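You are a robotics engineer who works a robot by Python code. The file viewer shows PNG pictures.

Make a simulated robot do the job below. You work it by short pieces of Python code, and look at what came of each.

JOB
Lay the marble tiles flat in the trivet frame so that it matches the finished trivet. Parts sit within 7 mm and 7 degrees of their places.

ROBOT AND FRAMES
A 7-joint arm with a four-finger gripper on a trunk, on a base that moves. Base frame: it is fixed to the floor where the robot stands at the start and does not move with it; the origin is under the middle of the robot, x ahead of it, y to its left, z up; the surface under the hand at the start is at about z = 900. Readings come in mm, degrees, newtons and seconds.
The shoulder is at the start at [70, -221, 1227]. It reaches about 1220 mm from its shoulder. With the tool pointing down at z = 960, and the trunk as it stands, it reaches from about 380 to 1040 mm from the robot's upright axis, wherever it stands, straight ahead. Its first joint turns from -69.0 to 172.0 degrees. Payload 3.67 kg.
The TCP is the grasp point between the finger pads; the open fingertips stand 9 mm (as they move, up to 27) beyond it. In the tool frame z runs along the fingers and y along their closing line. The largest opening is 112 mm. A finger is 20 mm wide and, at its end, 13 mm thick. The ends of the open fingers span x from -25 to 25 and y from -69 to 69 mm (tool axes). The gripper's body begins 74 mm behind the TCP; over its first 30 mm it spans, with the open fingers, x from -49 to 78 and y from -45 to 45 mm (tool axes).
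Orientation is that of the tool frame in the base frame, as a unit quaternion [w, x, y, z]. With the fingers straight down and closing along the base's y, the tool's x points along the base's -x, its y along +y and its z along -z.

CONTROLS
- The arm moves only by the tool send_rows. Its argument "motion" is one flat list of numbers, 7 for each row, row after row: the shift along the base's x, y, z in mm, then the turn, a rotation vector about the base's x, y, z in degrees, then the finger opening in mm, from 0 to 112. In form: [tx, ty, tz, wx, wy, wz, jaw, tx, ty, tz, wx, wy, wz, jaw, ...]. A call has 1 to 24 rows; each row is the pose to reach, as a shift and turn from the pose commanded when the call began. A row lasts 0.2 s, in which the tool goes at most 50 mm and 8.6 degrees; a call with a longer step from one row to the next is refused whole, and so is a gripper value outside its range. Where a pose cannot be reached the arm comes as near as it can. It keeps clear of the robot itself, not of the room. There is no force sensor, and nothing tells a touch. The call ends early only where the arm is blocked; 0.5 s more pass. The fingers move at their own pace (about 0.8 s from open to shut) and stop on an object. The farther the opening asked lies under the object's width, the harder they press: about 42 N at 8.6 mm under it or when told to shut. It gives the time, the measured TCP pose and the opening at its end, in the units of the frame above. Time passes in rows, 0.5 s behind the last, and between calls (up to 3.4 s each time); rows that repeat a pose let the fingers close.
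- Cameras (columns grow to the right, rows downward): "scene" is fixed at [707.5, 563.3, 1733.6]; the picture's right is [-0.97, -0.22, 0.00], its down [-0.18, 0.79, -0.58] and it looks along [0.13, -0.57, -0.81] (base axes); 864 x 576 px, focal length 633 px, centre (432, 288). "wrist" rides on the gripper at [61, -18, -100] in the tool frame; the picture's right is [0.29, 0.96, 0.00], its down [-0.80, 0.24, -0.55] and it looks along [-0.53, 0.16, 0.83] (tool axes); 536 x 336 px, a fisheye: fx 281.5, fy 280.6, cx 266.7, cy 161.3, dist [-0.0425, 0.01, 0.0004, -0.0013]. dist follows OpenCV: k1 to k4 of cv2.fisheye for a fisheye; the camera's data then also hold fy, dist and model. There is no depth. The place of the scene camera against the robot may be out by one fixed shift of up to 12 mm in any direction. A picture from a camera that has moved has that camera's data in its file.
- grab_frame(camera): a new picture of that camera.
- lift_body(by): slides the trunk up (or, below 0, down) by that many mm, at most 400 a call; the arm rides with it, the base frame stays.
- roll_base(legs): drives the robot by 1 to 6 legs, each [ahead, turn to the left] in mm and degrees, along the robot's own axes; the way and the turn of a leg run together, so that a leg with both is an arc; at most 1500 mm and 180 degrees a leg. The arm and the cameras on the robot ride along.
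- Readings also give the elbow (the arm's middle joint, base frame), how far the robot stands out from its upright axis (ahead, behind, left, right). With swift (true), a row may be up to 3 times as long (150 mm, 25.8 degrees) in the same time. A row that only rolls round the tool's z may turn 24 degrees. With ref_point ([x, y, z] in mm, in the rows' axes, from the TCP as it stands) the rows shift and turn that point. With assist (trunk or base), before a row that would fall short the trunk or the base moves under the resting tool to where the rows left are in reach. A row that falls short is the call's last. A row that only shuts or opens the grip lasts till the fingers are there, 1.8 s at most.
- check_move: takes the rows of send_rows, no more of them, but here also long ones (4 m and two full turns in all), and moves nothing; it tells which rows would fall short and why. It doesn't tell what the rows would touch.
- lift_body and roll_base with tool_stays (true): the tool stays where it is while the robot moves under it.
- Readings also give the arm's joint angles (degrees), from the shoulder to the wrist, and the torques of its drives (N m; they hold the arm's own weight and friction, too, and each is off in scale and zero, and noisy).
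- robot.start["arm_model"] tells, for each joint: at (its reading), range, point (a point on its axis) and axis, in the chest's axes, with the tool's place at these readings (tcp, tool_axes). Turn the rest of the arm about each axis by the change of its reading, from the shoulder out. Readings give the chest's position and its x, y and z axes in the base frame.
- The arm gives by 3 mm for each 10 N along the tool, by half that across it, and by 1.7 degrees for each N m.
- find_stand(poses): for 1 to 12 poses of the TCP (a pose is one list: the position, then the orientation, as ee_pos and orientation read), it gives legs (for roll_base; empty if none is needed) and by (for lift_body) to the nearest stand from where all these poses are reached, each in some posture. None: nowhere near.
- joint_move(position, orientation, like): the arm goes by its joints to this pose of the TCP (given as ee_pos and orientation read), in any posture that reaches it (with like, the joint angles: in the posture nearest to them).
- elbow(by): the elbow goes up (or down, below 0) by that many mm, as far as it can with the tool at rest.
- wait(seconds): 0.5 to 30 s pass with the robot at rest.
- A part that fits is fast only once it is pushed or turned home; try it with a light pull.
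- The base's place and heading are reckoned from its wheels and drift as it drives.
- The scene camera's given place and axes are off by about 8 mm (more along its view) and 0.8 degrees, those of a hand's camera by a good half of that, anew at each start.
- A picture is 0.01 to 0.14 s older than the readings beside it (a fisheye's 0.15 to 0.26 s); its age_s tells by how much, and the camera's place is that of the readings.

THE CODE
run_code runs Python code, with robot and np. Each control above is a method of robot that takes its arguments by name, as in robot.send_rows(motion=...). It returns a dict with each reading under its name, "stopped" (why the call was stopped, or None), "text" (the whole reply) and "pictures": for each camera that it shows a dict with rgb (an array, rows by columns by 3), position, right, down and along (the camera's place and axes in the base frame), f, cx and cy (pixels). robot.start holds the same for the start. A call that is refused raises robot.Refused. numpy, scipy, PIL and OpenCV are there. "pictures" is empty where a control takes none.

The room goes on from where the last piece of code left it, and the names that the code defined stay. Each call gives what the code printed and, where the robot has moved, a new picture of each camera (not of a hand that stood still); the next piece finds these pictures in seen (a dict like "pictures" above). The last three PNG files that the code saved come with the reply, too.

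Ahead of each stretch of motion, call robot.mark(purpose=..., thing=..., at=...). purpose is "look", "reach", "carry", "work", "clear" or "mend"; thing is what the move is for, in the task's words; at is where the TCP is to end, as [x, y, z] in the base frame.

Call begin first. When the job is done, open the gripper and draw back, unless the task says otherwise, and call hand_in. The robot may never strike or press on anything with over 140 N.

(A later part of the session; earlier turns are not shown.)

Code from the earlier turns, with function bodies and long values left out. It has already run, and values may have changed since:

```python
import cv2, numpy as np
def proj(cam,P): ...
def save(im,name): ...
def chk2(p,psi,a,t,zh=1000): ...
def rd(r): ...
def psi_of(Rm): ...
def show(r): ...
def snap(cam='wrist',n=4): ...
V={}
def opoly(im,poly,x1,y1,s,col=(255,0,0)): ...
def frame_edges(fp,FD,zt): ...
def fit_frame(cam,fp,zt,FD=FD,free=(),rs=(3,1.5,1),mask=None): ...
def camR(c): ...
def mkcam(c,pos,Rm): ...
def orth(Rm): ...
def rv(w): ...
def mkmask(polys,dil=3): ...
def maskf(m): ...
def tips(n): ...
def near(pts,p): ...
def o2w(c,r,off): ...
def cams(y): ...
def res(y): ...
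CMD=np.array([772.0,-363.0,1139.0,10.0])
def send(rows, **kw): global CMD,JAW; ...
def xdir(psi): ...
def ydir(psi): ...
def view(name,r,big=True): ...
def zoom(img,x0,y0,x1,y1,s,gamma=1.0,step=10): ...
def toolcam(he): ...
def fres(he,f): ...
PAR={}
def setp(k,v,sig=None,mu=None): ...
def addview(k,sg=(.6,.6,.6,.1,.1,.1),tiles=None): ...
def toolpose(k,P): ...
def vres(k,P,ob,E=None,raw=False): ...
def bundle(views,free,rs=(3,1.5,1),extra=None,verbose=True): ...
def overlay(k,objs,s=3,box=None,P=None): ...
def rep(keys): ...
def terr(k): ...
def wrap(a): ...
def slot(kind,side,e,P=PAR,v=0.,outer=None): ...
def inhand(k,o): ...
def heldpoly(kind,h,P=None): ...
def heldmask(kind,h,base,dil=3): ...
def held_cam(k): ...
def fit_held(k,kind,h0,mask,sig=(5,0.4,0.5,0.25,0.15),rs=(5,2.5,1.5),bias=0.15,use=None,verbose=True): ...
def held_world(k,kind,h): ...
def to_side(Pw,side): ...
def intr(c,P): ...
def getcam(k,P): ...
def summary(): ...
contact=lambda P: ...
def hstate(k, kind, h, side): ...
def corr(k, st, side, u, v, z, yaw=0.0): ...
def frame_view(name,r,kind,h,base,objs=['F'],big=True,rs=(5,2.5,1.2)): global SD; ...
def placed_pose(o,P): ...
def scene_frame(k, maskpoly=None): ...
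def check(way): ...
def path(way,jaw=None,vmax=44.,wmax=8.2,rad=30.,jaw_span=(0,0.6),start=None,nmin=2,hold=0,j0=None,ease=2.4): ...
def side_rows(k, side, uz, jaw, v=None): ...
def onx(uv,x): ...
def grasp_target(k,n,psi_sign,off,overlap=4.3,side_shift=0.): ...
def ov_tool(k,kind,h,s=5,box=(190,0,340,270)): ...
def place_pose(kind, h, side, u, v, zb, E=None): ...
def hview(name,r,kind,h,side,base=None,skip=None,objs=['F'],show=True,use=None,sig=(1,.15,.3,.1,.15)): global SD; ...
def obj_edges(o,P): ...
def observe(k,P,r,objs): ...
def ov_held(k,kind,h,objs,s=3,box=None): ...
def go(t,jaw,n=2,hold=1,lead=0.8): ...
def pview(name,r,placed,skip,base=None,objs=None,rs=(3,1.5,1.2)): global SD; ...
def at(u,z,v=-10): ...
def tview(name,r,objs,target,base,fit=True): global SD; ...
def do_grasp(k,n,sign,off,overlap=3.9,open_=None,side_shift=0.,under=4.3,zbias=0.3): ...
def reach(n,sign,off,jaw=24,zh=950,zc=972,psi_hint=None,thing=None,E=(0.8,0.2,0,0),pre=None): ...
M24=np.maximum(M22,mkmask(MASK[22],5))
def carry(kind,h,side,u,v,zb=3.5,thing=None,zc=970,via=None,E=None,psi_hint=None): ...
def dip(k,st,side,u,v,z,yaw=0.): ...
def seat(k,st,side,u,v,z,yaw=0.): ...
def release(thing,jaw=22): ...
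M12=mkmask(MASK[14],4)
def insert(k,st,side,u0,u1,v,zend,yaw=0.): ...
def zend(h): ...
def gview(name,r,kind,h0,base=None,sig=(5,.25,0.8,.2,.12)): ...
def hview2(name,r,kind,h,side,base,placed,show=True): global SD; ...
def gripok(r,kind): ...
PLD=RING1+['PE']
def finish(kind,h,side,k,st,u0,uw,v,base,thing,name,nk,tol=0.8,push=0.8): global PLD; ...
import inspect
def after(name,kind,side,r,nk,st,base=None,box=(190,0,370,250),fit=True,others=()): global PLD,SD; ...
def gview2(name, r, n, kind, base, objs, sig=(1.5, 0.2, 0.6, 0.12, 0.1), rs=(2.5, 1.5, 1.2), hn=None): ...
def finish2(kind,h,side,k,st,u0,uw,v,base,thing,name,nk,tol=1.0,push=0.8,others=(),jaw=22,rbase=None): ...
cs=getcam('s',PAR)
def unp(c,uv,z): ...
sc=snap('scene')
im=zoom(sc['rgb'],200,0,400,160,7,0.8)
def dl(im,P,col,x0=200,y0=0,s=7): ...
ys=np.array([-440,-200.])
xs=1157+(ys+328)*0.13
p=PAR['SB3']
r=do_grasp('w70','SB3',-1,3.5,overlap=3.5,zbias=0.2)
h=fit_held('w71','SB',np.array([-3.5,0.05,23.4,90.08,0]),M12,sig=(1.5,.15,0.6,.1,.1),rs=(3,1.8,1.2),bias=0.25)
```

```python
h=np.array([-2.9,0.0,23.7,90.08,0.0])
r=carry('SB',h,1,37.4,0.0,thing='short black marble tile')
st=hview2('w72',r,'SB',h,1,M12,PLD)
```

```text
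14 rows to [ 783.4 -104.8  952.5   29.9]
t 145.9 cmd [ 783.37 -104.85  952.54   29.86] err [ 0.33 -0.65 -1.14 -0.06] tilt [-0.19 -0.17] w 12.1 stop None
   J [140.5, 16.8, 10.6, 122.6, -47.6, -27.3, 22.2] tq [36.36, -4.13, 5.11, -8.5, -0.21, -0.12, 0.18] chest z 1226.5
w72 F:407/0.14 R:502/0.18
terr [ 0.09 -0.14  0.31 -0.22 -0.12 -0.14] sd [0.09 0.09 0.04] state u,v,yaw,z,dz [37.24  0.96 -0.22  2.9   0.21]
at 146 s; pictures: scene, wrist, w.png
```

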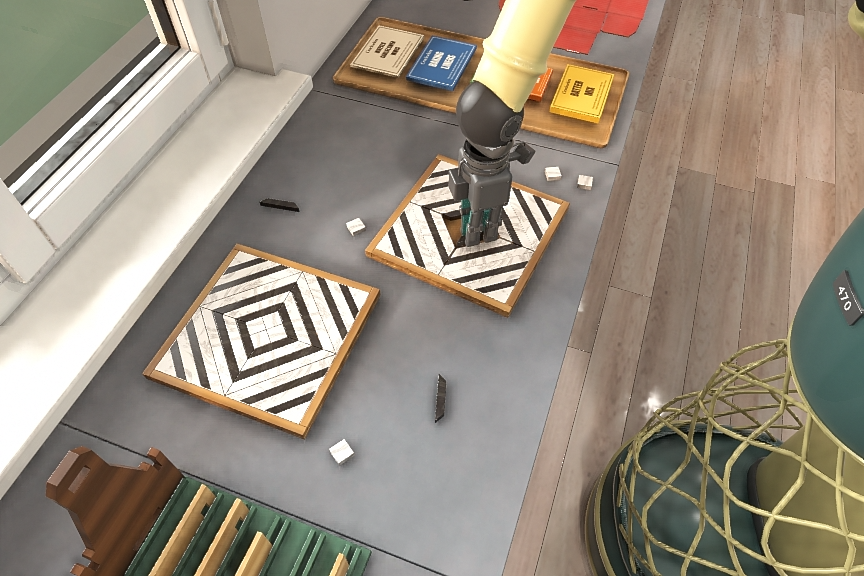

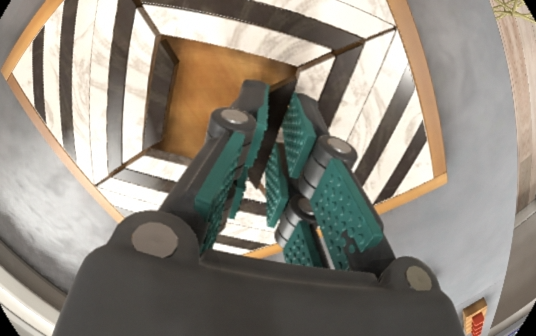

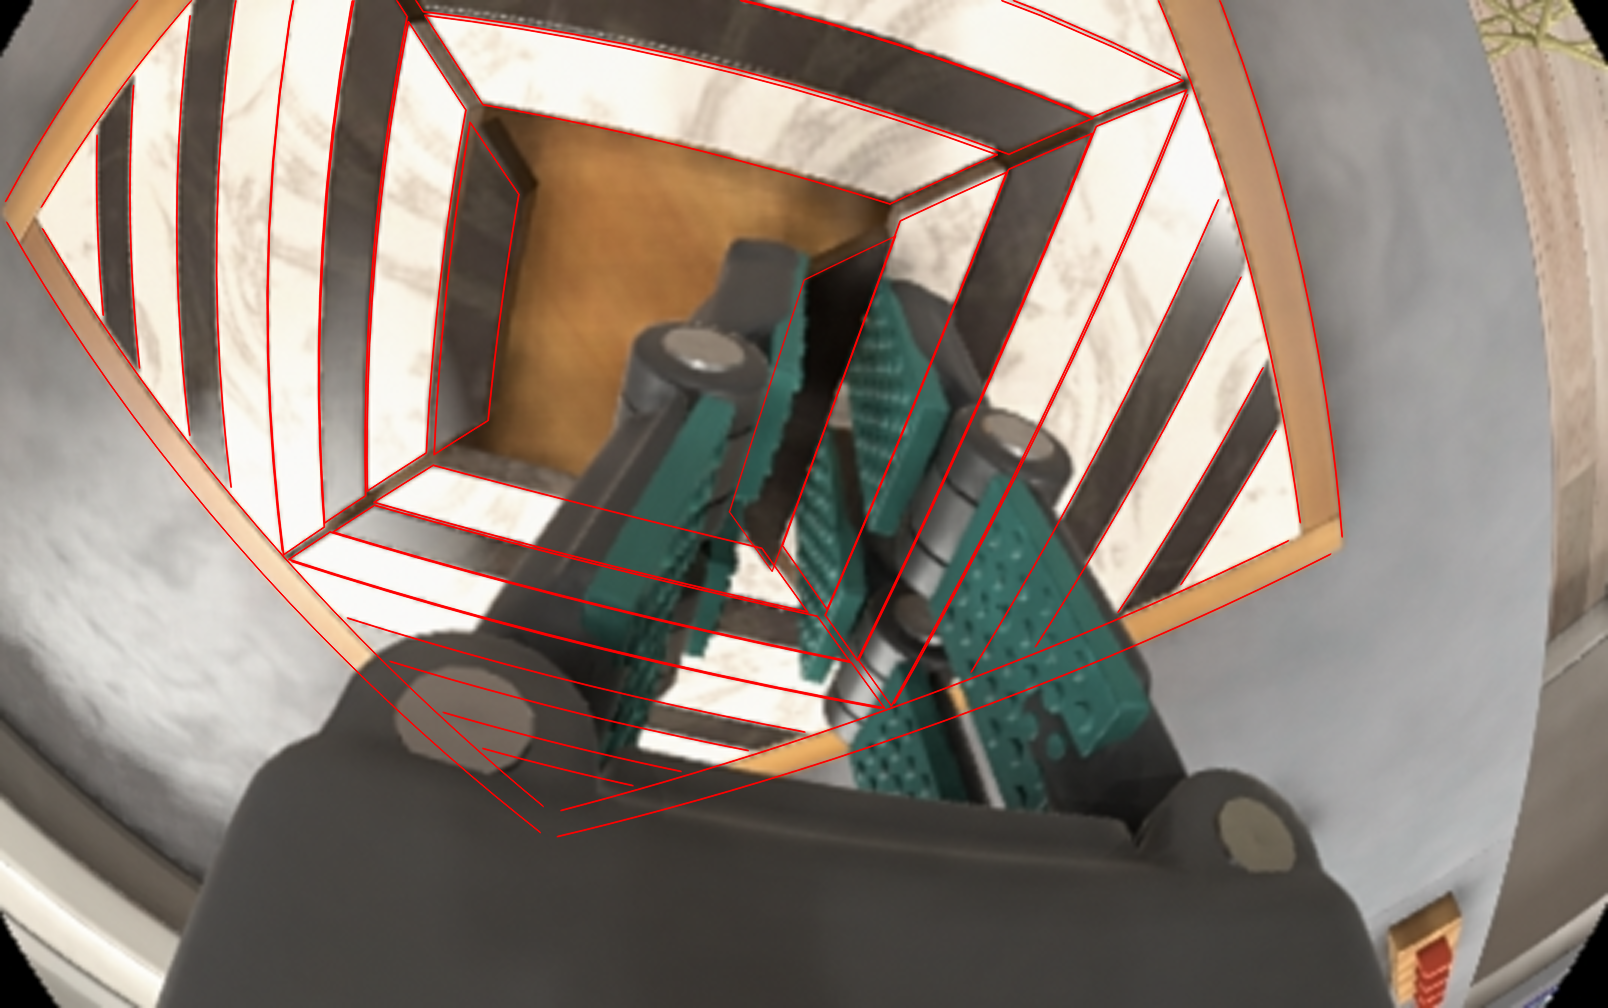

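```python
st=finish2('SB',h,1,'w72',st,37.5,39.3,-0.2,M12,'short black marble tile','PN','w73',push=0.6,tol=1.3,others=['PH'])
```

```text
move [ 0.9   0.81 -5.2   0.22] [-0.29  2.89 -8.3   0.22]
t 147.1 cmd [ 783.09 -101.96  944.23   30.08] err [ 0.81 -0.24  0.67 -0.17] tilt [-0.08 -0.14] w 12.1 stop None
   J [139.7, 16.1, 10.4, 122.5, -47.9, -26.2, 22.5] tq [36.77, -4.54, 6.58, -6.49, 0.05, -0.08, 0.13] chest z 1226.5
w73 F:399/0.13 R:456/0.23
terr [ 1.09 -0.29  0.52 -0.04 -0.03 -0.16] sd [0.09 0.09 0.04] state u,v,yaw,z,dz [39.25 -1.01  0.18 -5.19  0.14]
t 147.9 cmd [ 783.09 -101.96  944.23   30.08] err [-0.39  0.66  1.97 -0.17] tilt [-0.11 -0.03] w 21.9 stop None
   J [139.8, 16.1, 10.4, 122.7, -47.9, -26.1, 22.5] tq [34.93, -3.16, 5.62, -7.68, -0.26, -0.08, 0.16] chest z 1226.5
released
at 148 s; pictures: scene, wrist, a.png
```

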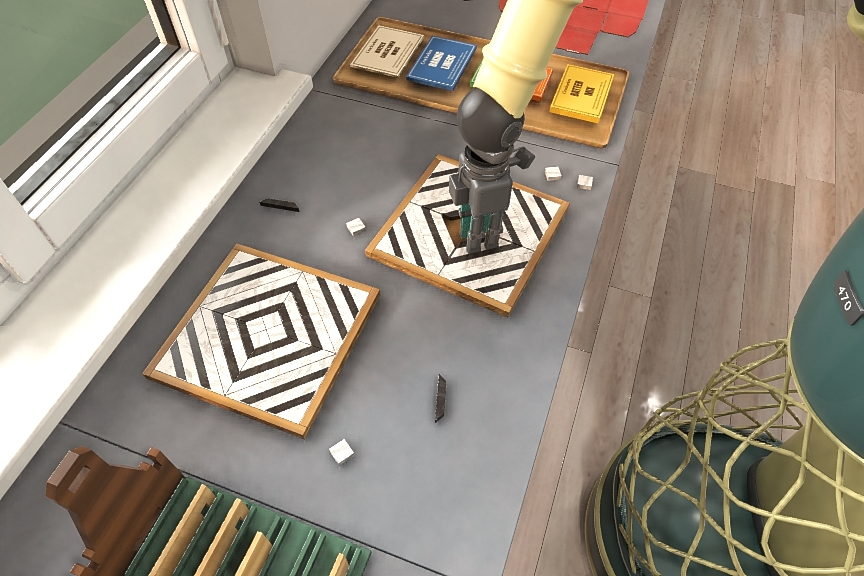

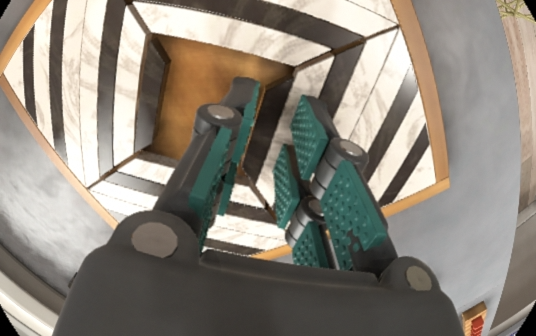

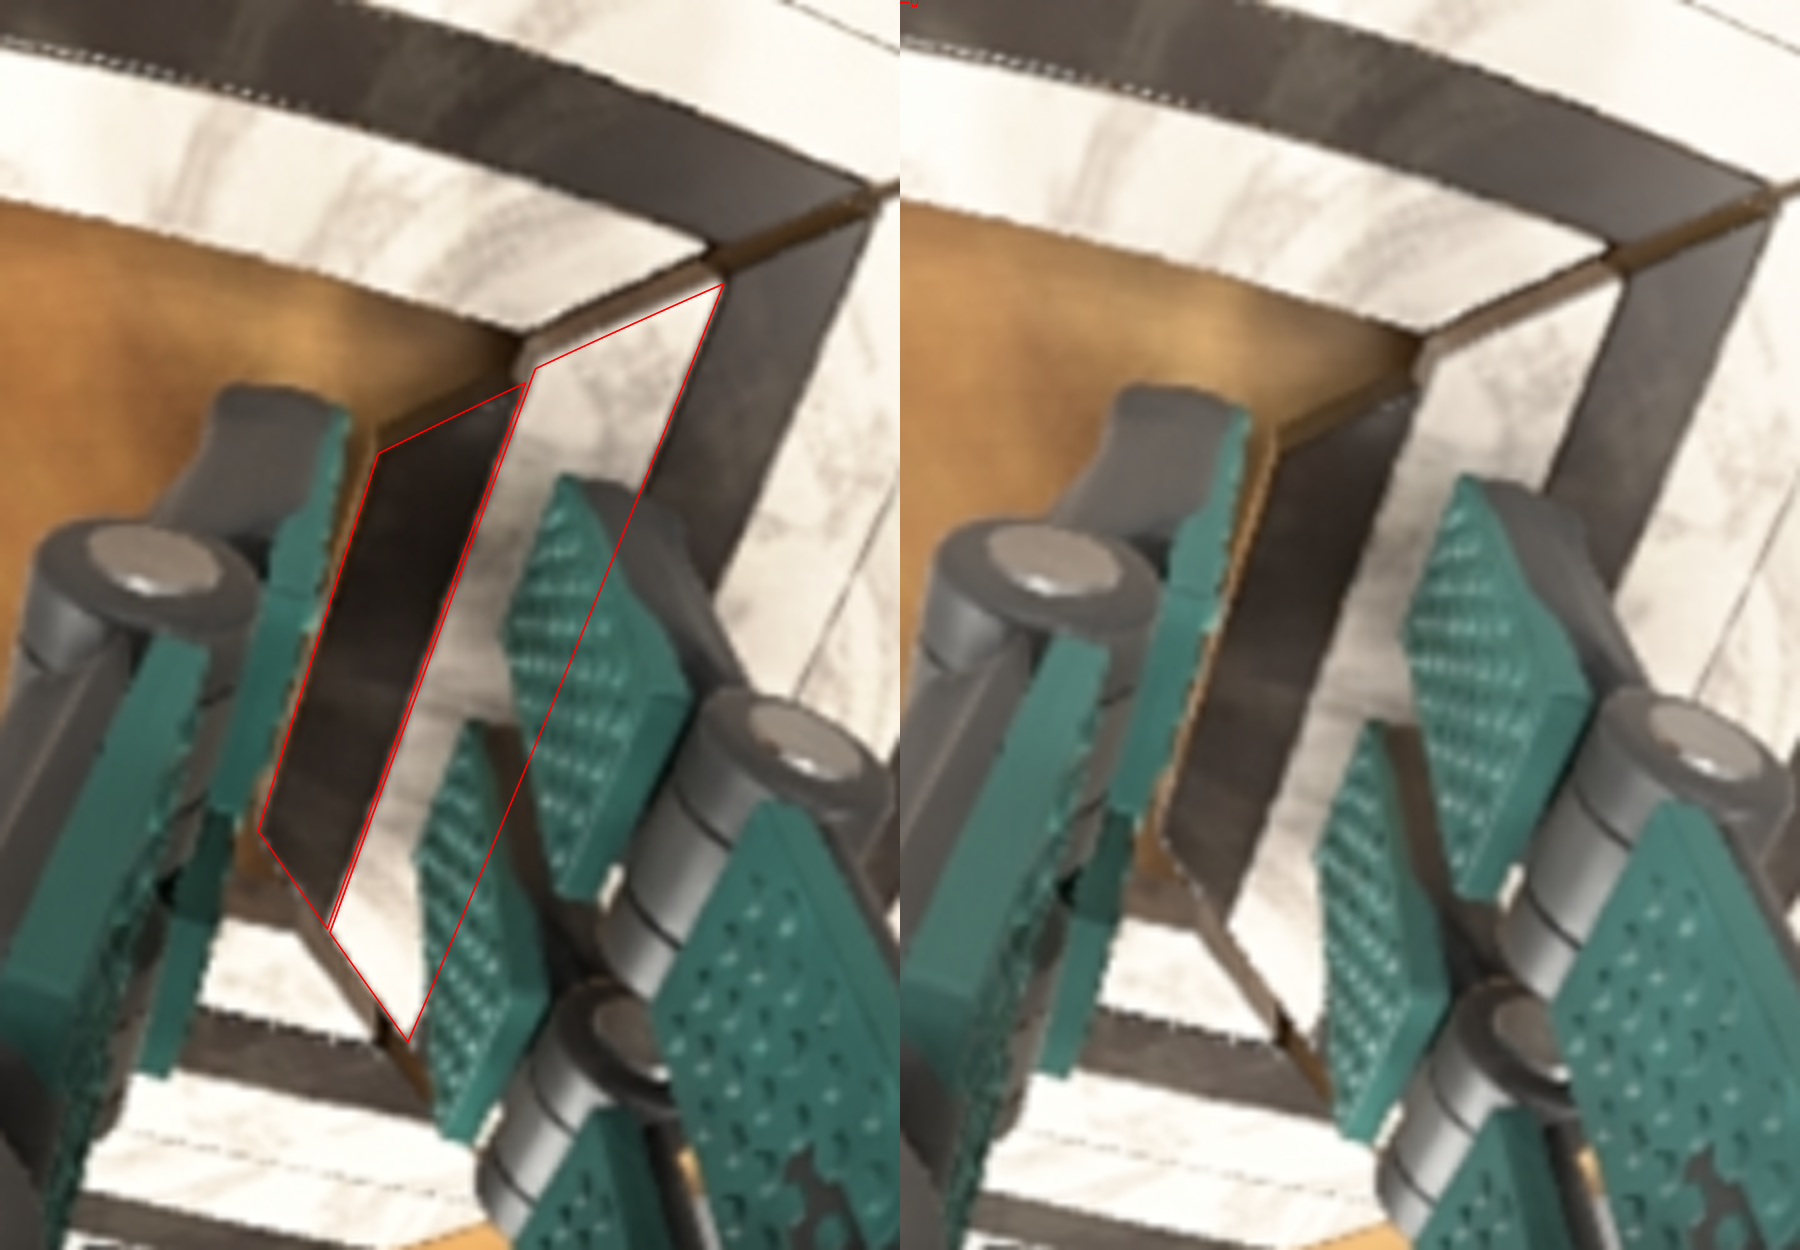

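```python
PAR['PN']=np.array([39.4,-1.2,0.])
p=PAR['SB2'];print(check([[CMD[0],CMD[1],972,CMD[3]],[p[0],p[1],972,0.9],[p[0],p[1],930,0.9],[p[0],p[1],970,0.9],[775,-146,970,119.8],[775,-146,944,119.8]]))
r=reach('SB2',-1,0,jaw=22,thing='short black marble tile',E=(1.2,0.3,0,0))
tview('w74',r,['SB2','F','R','Q2'],'SB2',M24)
```

```text
every row is in reach
12 rows, psi 0.9
t 150.5 cmd [1128.88 -115.13  950.      0.89] err [ 1.62 -0.37 -1.   -0.2 ] tilt [-0.11 -0.12] w 21.9 stop None
   J [115.4, 16.4, 19.0, 64.1, -29.5, -56.6, 20.3] tq [55.34, -2.02, 6.93, -13.86, -0.34, 0.02, 0.22] chest z 1225.6
w74 SB2:69/0.21
terr [ 1.71  0.68 -0.37 -0.18 -0.12 -0.12] sd [0.8  0.77 0.85 0.12 0.12 0.19] SB2 [1129.63 -115.29   90.5 ] [-0.44 -0.47 -0.39]
at 151 s; pictures: scene, wrist, w.png
```

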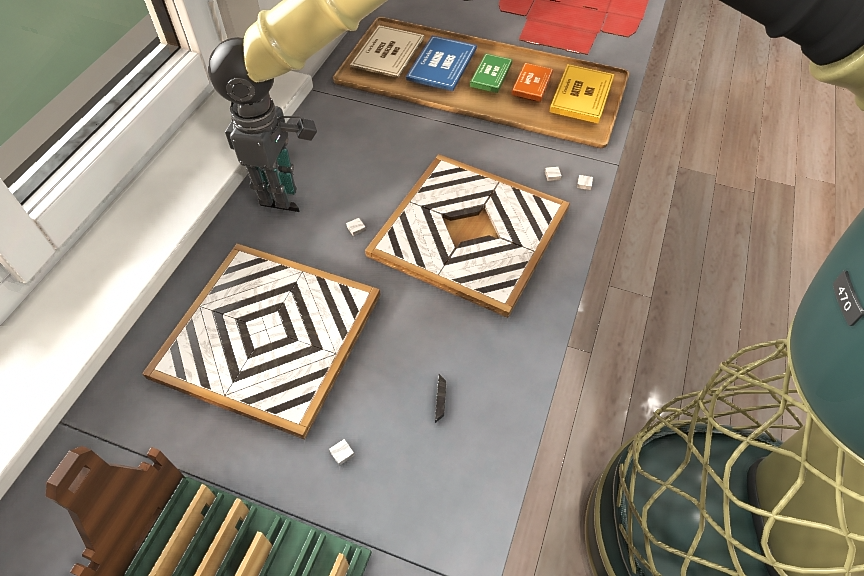

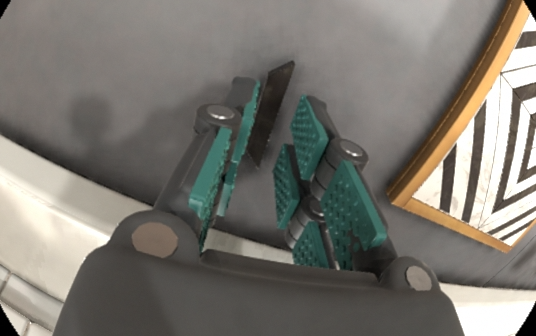

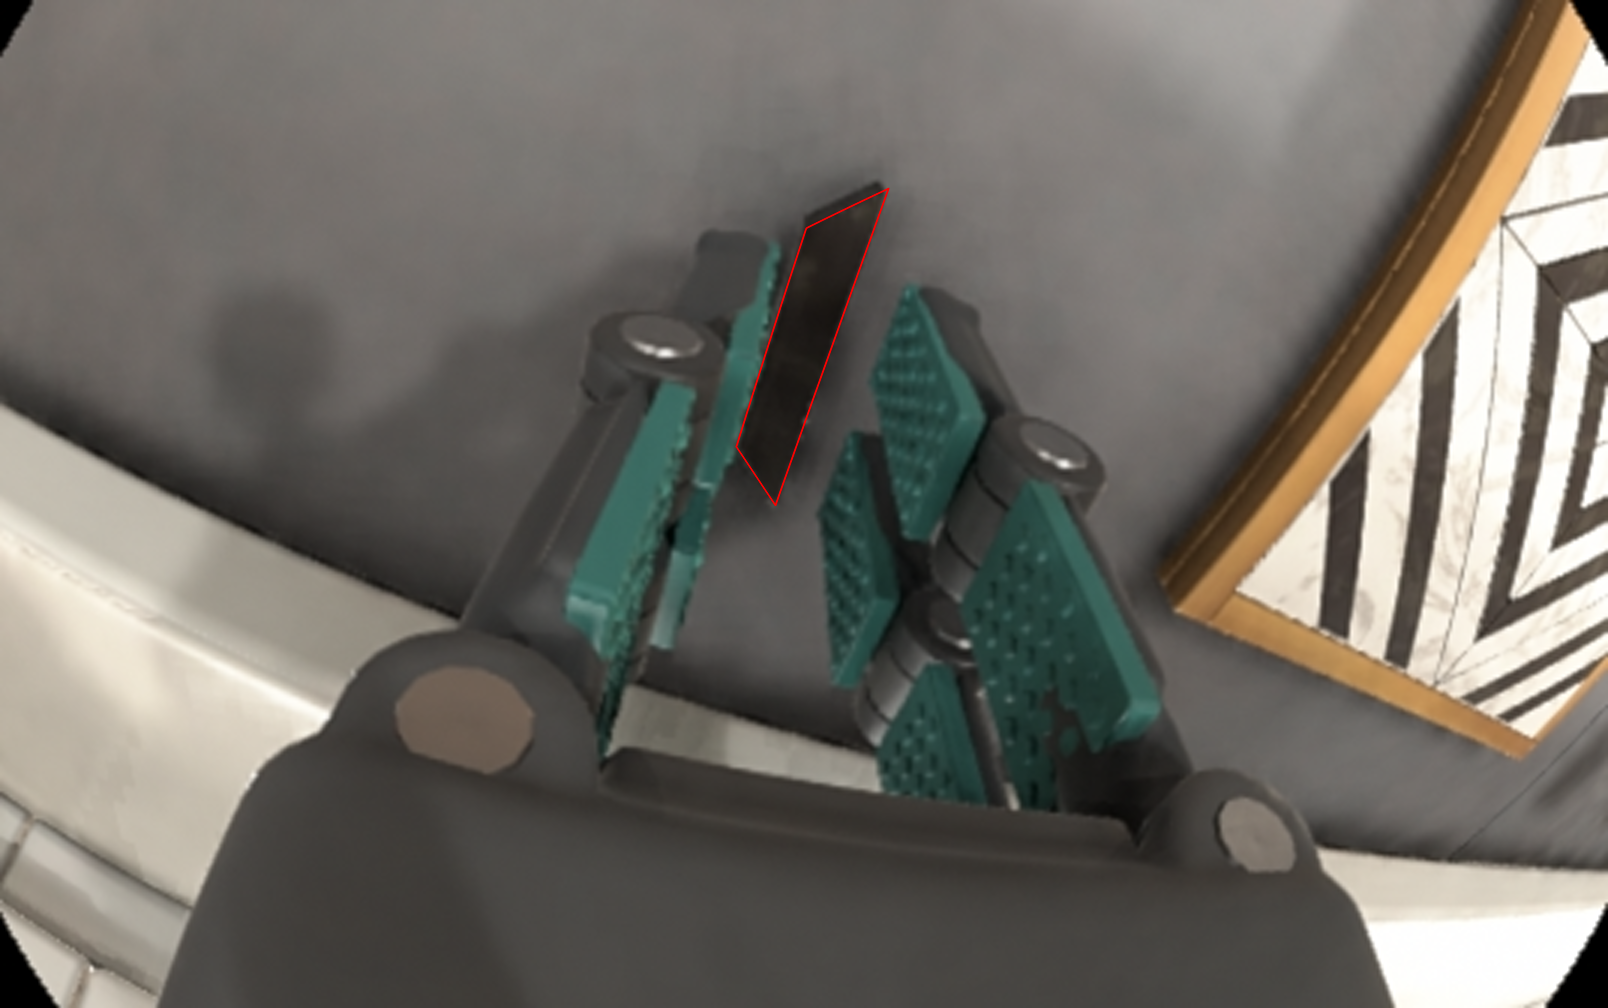

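```python
r=do_grasp('w74','SB2',-1,0,overlap=3.5,zbias=0.0)
view('w75',r,False);addview('w75');V['w75']['mask']=M12
print(inhand('w75','SB2'))
h=fit_held('w75','SB',np.array([0,0.05,23.4,90.08,0]),M12,sig=(1.5,.15,0.6,.1,.1),rs=(3,1.8,1.2),bias=0.25);save(ov_tool('w75','SB',h,4),'a.png');print(gripok(r,'SB'))
```

```text
move [ -0.96  -0.84 -17.97  -0.21]
t 152.6 cmd [1127.92 -115.97  932.03    0.68] err [1.08 1.07 0.87 0.01] tilt [-0.11 -0.12] w 12.1 stop None
   J [114.3, 16.3, 18.8, 64.0, -29.4, -55.5, 20.2] tq [51.48, -1.22, 6.7, -14.0, -0.45, 0.05, 0.19] chest z 1225.6
(array([-0.99756163, -0.49087902, 23.81004155]), np.float64(90.16733655684759))
held [ 0.66 -0.1  23.22 90.16  0.  ] +- [0.13 0.05 0.28 0.07 0.1 ] [([-0.0, 1.0], 13, 0.03, 0.21), ([0.7, -0.7], 16, -0.03, 0.07), ([-0.7, -0.7], 5, -0.05, 0.1)]
True
at 153 s; pictures: scene, wrist, a.png
```

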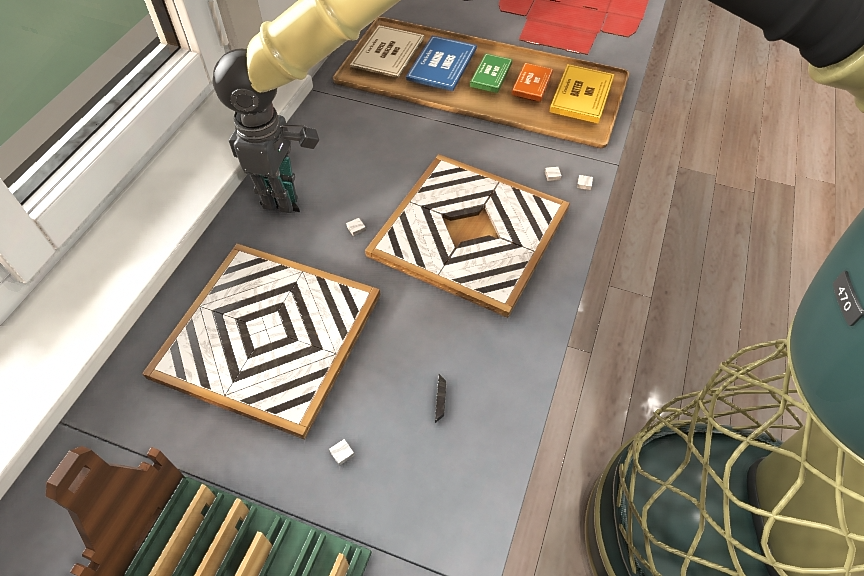

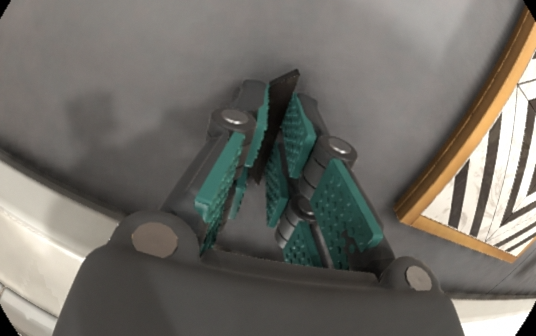

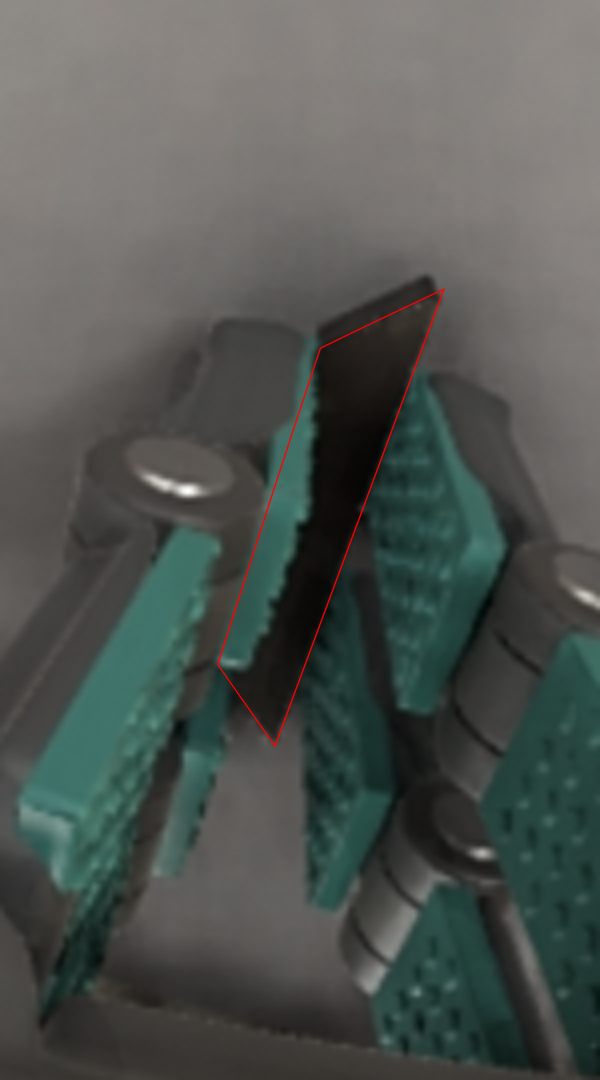

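```python
h=np.array([0.6,-0.02,23.3,90.12,0.0])
r=carry('SB',h,2,37.0,-0.5,thing='short black marble tile')
st=hview2('w76',r,'SB',h,2,M12,PLD)
```

```text
19 rows to [ 773.9 -145.3  952.1  119.9]
t 156.8 cmd [ 773.95 -145.35  952.14  119.9 ] err [ 1.35 -1.05 -1.04  0.1 ] tilt [-0.1   0.06] w 12.1 stop None
   J [137.4, 37.9, 20.8, 124.6, -72.5, -44.1, -53.4] tq [34.61, -11.24, 11.95, -5.83, -0.19, -0.14, 0.29] chest z 1225.4
w76 F:428/0.12 R:488/0.18
terr [ 1.45 -0.96  0.47  0.   -0.05 -0.06] sd [0.09 0.09 0.04] state u,v,yaw,z,dz [37.16  1.02  0.    3.07  0.05]
at 157 s; pictures: scene, wrist, w.png
```

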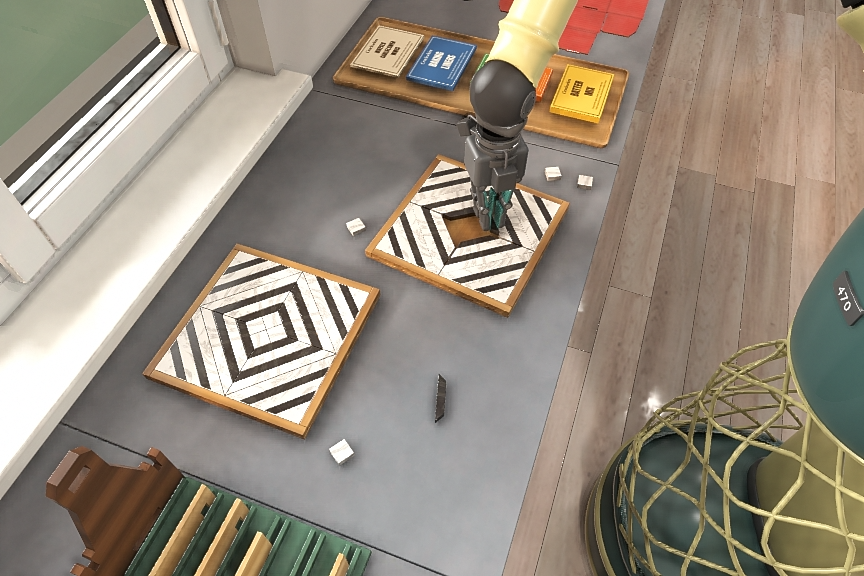

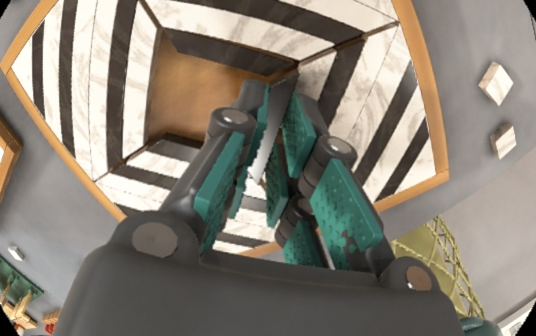

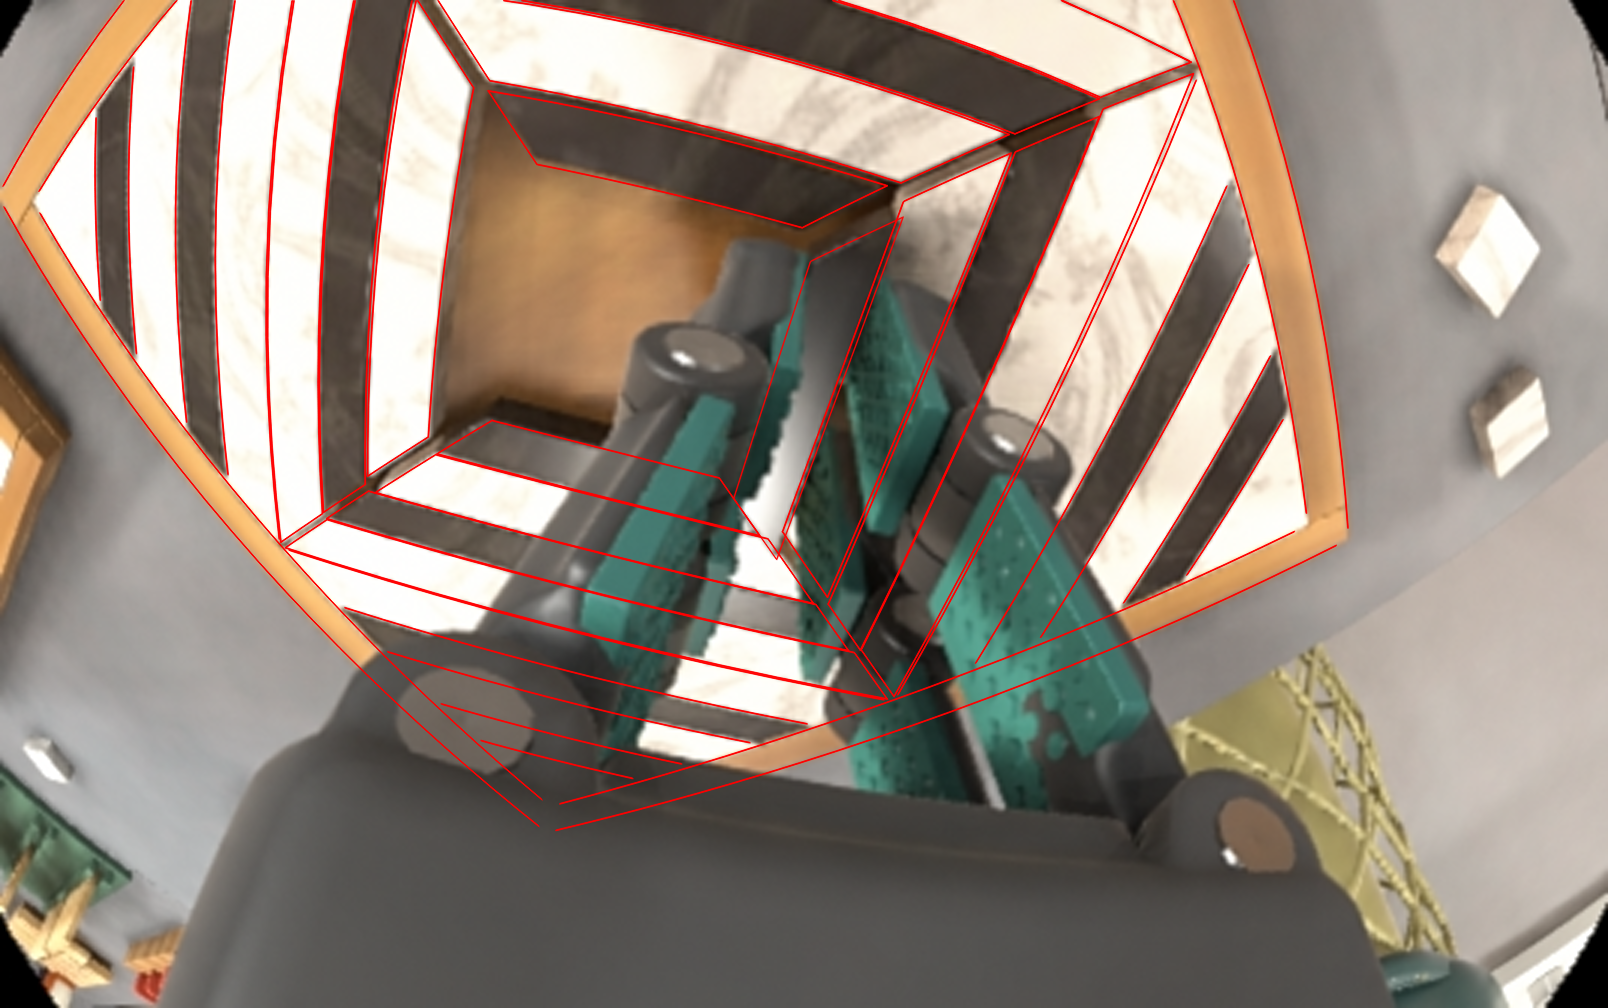

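```python
PAR['PM']=np.array([38.2,0.5,-0.4])
st=finish2('SB',h,2,'w76',st,37.1,39.0,-0.2,M12,'short black marble tile','PO','w77',push=1.0,tol=1.3,others=['PJ','PM'])
```

```text
move [-0.55  1.08 -5.37 -0.  ] [-3.07 -0.36 -8.07 -0.  ]
t 158.1 cmd [ 770.88 -145.7   944.07  119.9 ] err [-0.08 -0.2   0.93 -0.15] tilt [-0.1   0.06] w 12.1 stop None
   J [136.9, 37.5, 20.4, 124.9, -73.4, -43.1, -52.5] tq [33.25, -10.6, 11.51, -5.13, -0.27, -0.3, 0.16] chest z 1225.4
w77 F:422/0.12 R:459/0.17
terr [ 2.22  0.09  0.65 -0.02 -0.02 -0.1 ] sd [0.09 0.09 0.04] state u,v,yaw,z,dz [38.8  -0.7  -0.02 -4.82  0.09]
t 158.8 cmd [ 770.88 -145.7   944.07  119.9 ] err [-0.58  0.1   1.43  0.  ] tilt [0.06 0.1 ] w 21.6 stop None
   J [136.9, 37.5, 20.4, 125.0, -73.3, -43.1, -52.5] tq [31.98, -10.7, 10.76, -6.06, -0.27, -0.19, 0.01] chest z 1225.4
released
at 159 s; pictures: scene, wrist, a.png
```

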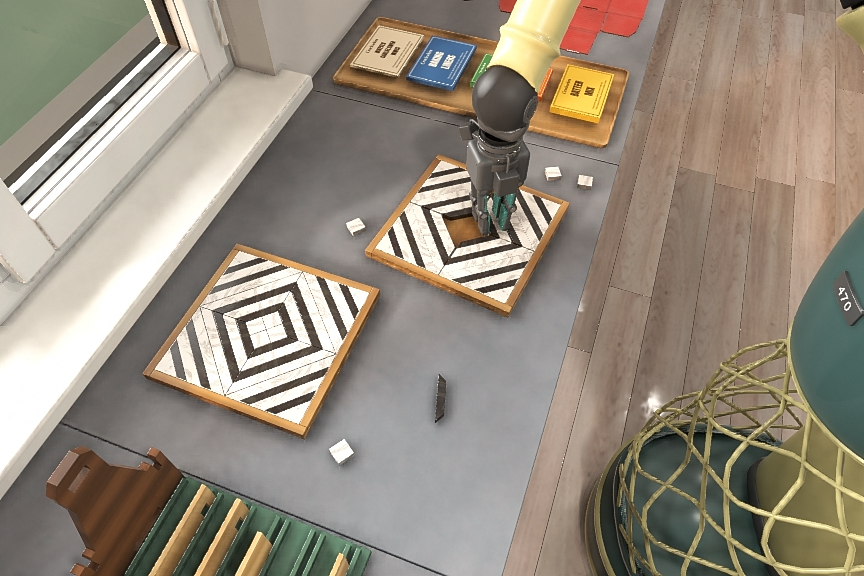

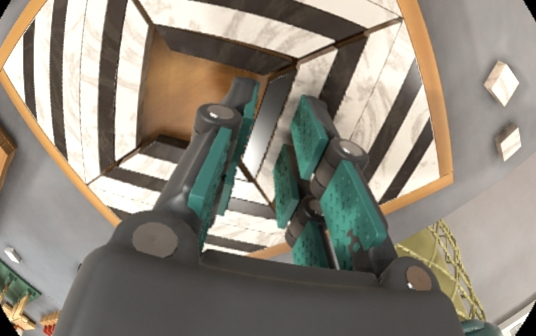

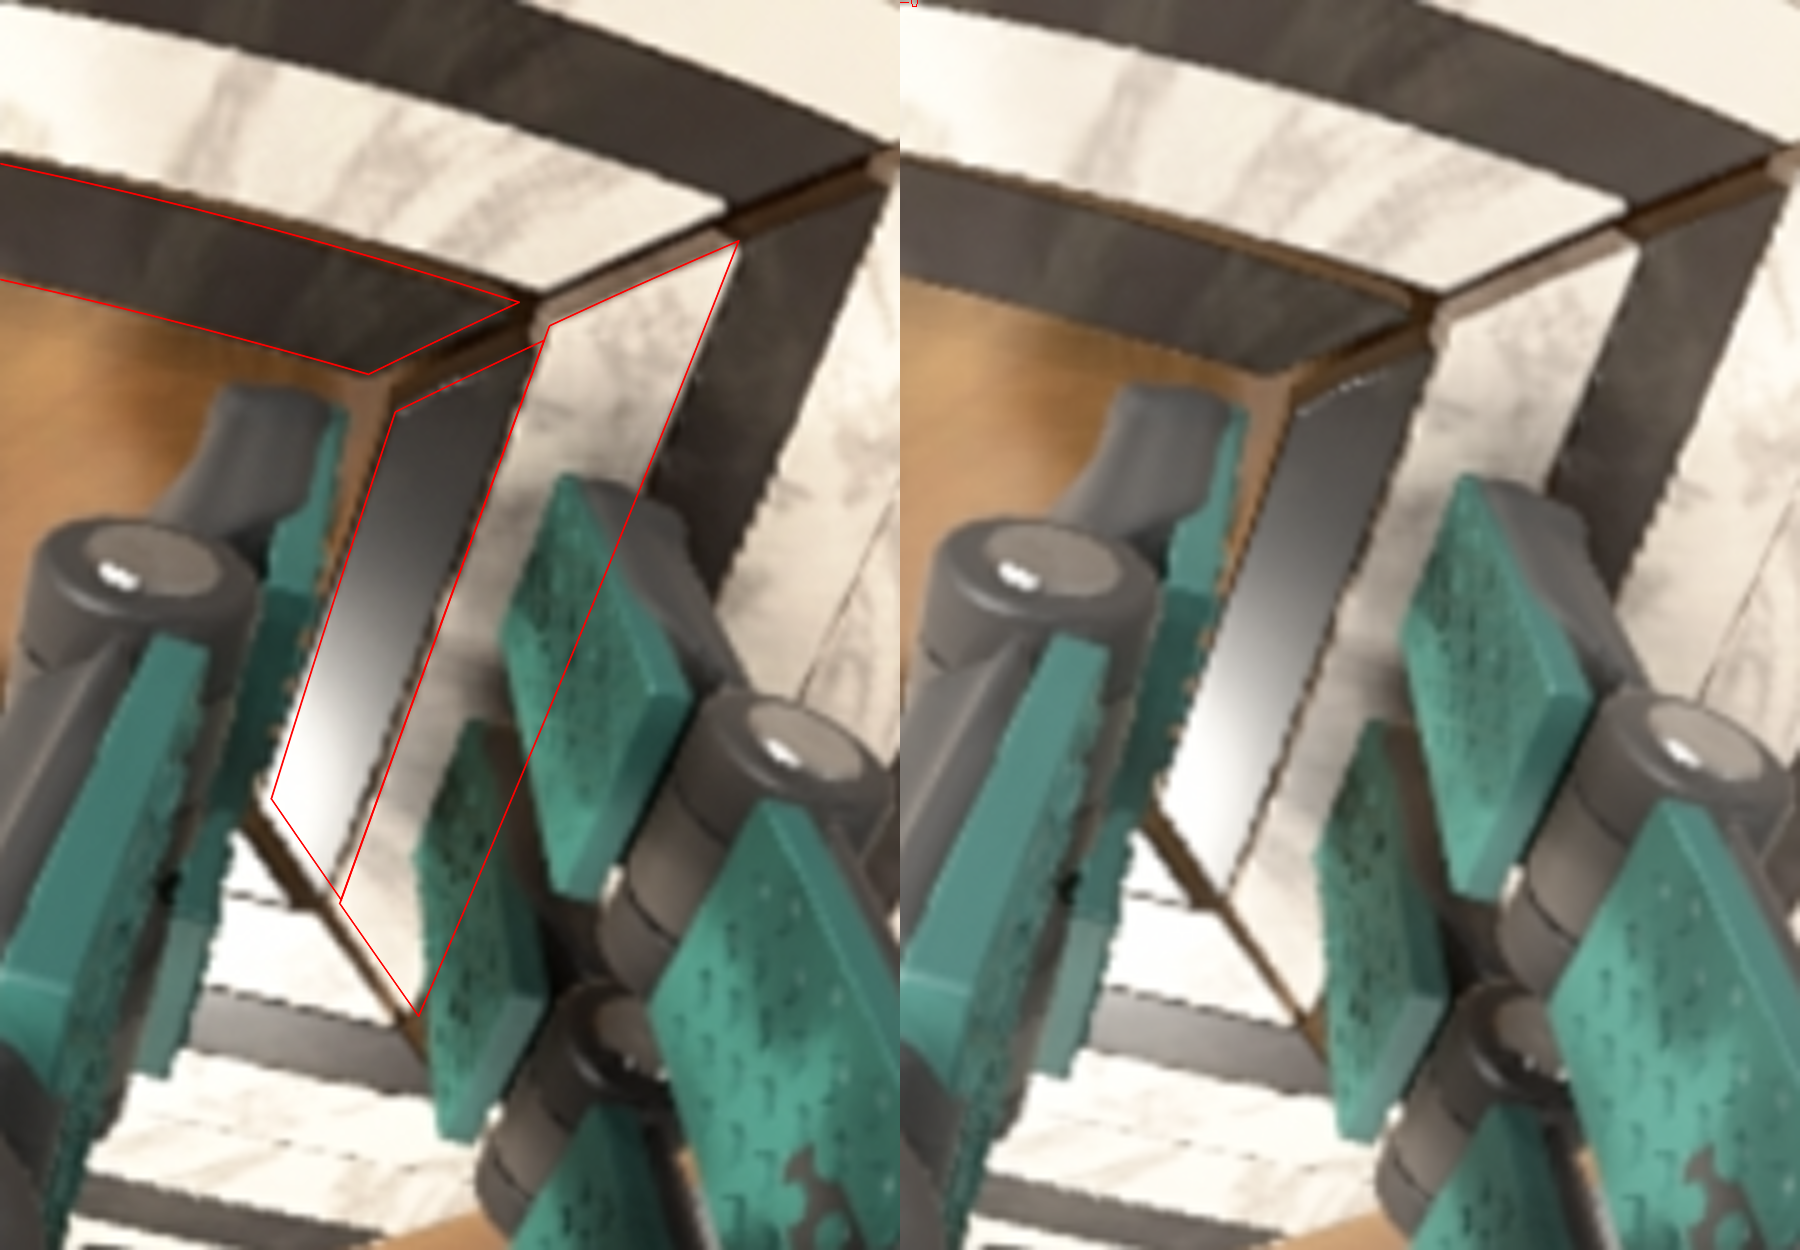

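```python
PAR['PO']=np.array([38.2,-0.7,0.2]);PAR['PM']=np.array([38.1,0.5,-0.2])
p=PAR['SB1'];print(check([[CMD[0],CMD[1],972,CMD[3]],[p[0],p[1],972,98.2],[p[0],p[1],930,98.2],[p[0],p[1],970,98.2],[830,-114,970,119.8],[830,-114,944,119.8]]))
r=reach('SB1',1,0,jaw=22,thing='short black marble tile',E=(1.0,0.8,0,0))
tview('w78',r,['SB1','F','R','Q1'],'SB1',M24)
```

```text
every row is in reach
12 rows, psi 98.2
t 161.6 cmd [782.43 176.02 950.    98.16] err [ 0.17 -1.62 -1.4   0.11] tilt [ 0.17 -0.15] w 21.6 stop None
   J [126.1, 6.2, 39.0, 107.6, -55.9, -42.6, -19.4] tq [44.63, 6.32, 11.1, -8.85, -0.44, 0.07, 0.1] chest z 1226.0
w78 SB1:63/0.38 Q1:42/0.26
terr [-0.4  -0.19 -1.13  0.08  0.23 -0.09] sd [0.43 0.62 0.47 0.12 0.11 0.16] SB1 [783.43 176.82   8.41] [0.   0.   0.25]
at 162 s; pictures: scene, wrist, w.png
```

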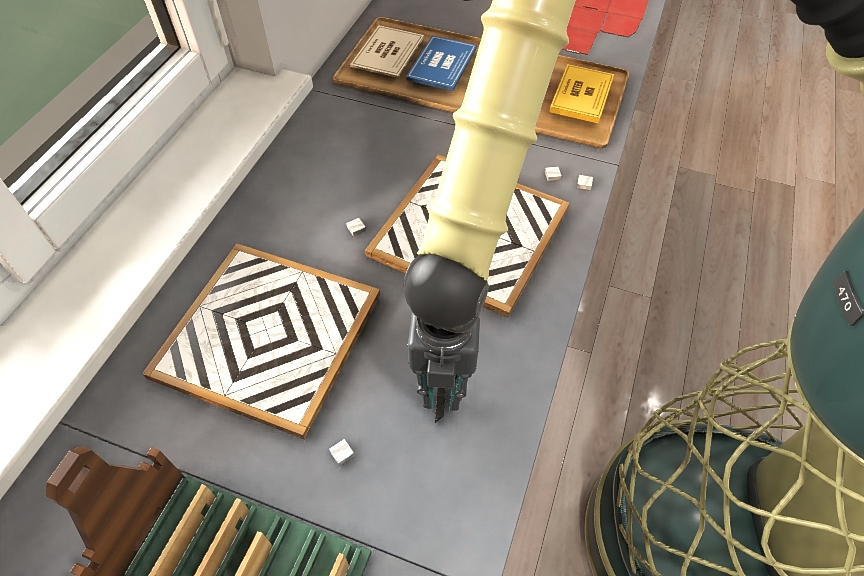

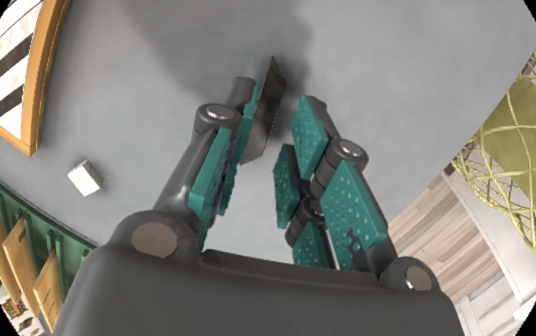

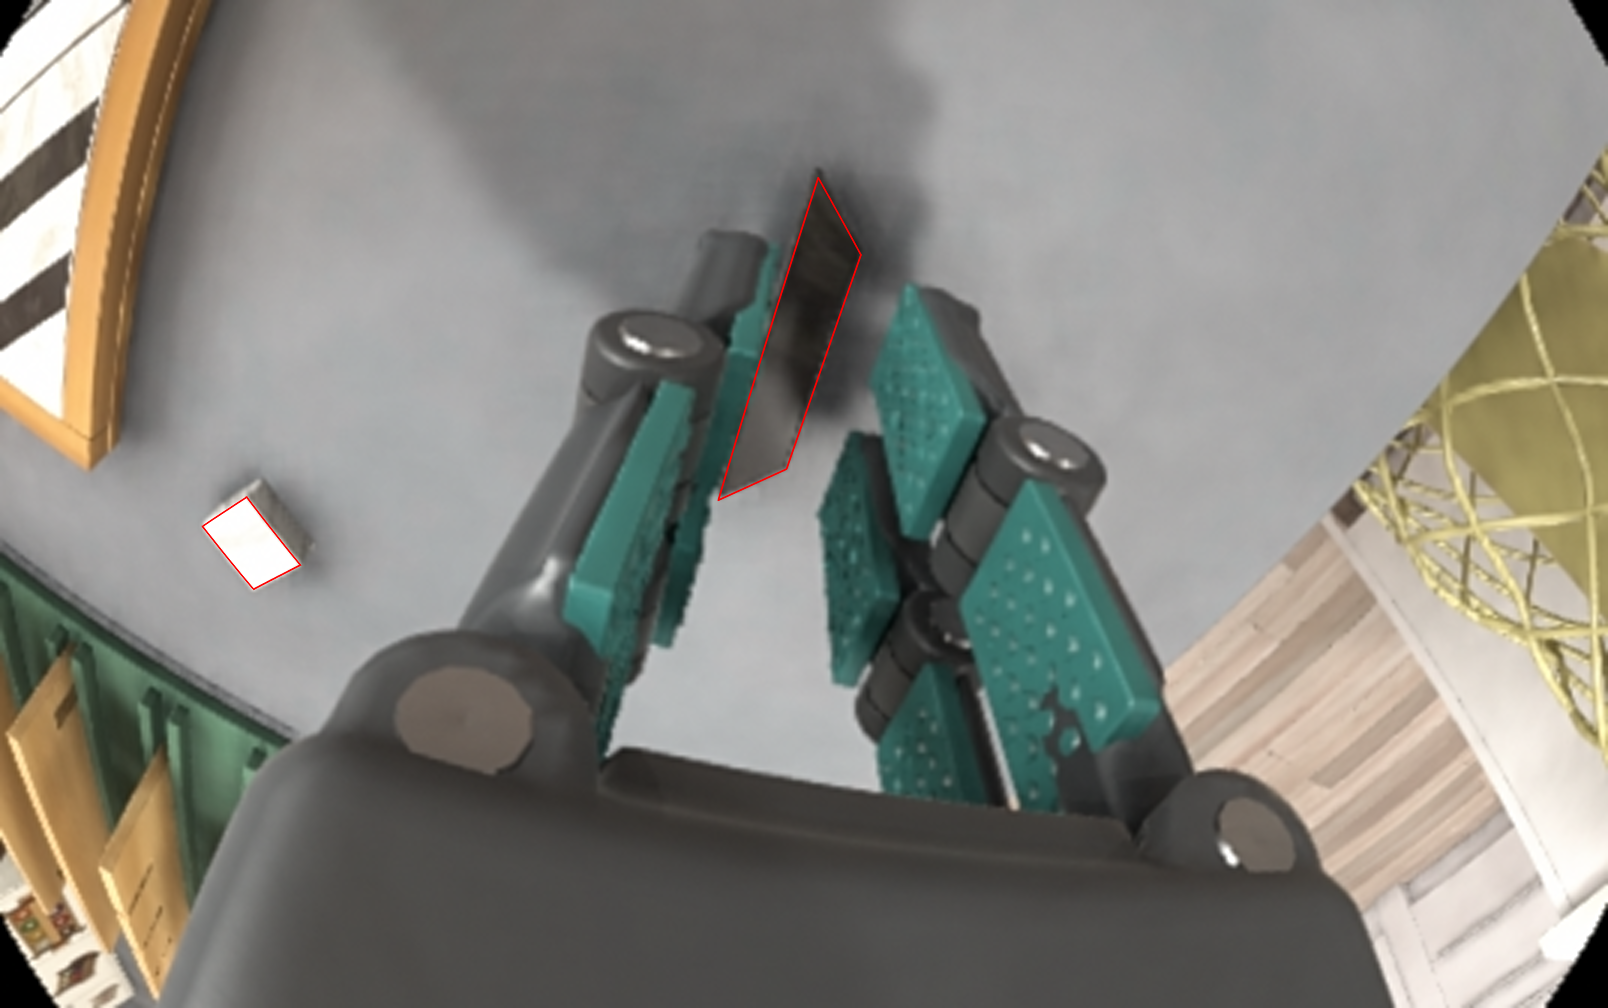

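```python
r=do_grasp('w78','SB1',1,0,overlap=3.5,zbias=0.3)
view('w79',r,False);addview('w79');V['w79']['mask']=M12
print(inhand('w79','SB1'))
h=fit_held('w79','SB',np.array([0,0.05,23.4,-89.9,0]),M12,sig=(1.5,.15,0.6,.1,.1),rs=(3,1.8,1.2),bias=0.25);save(ov_tool('w79','SB',h,4),'a.png');print(gripok(r,'SB'))
```

```text
move [  1.4    0.99 -17.74   0.17]
t 163.1 cmd [783.83 177.01 932.26  98.33] err [-0.33 -0.61 -1.76 -0.06] tilt [ 0.01 -0.16] w 11.7 stop None
   J [124.9, 5.4, 38.2, 107.0, -56.5, -41.4, -19.2] tq [43.07, 5.16, 11.24, -8.84, -0.27, 0.0, 0.26] chest z 1226.0
(array([-1.1480977 ,  0.02240846, 22.86484171]), np.float64(-90.19480087419048))
held [ -1.26   0.34  23.55 -89.78  -0.03] +- [0.16 0.1  0.31 0.09 0.1 ] [([0.0, -1.0], 5, 0.46, 0.36), ([-0.7, 0.7], 6, 0.05, 0.07), ([0.7, 0.7], 15, -0.07, 0.46)]
True
at 163 s; pictures: scene, wrist, a.png
```

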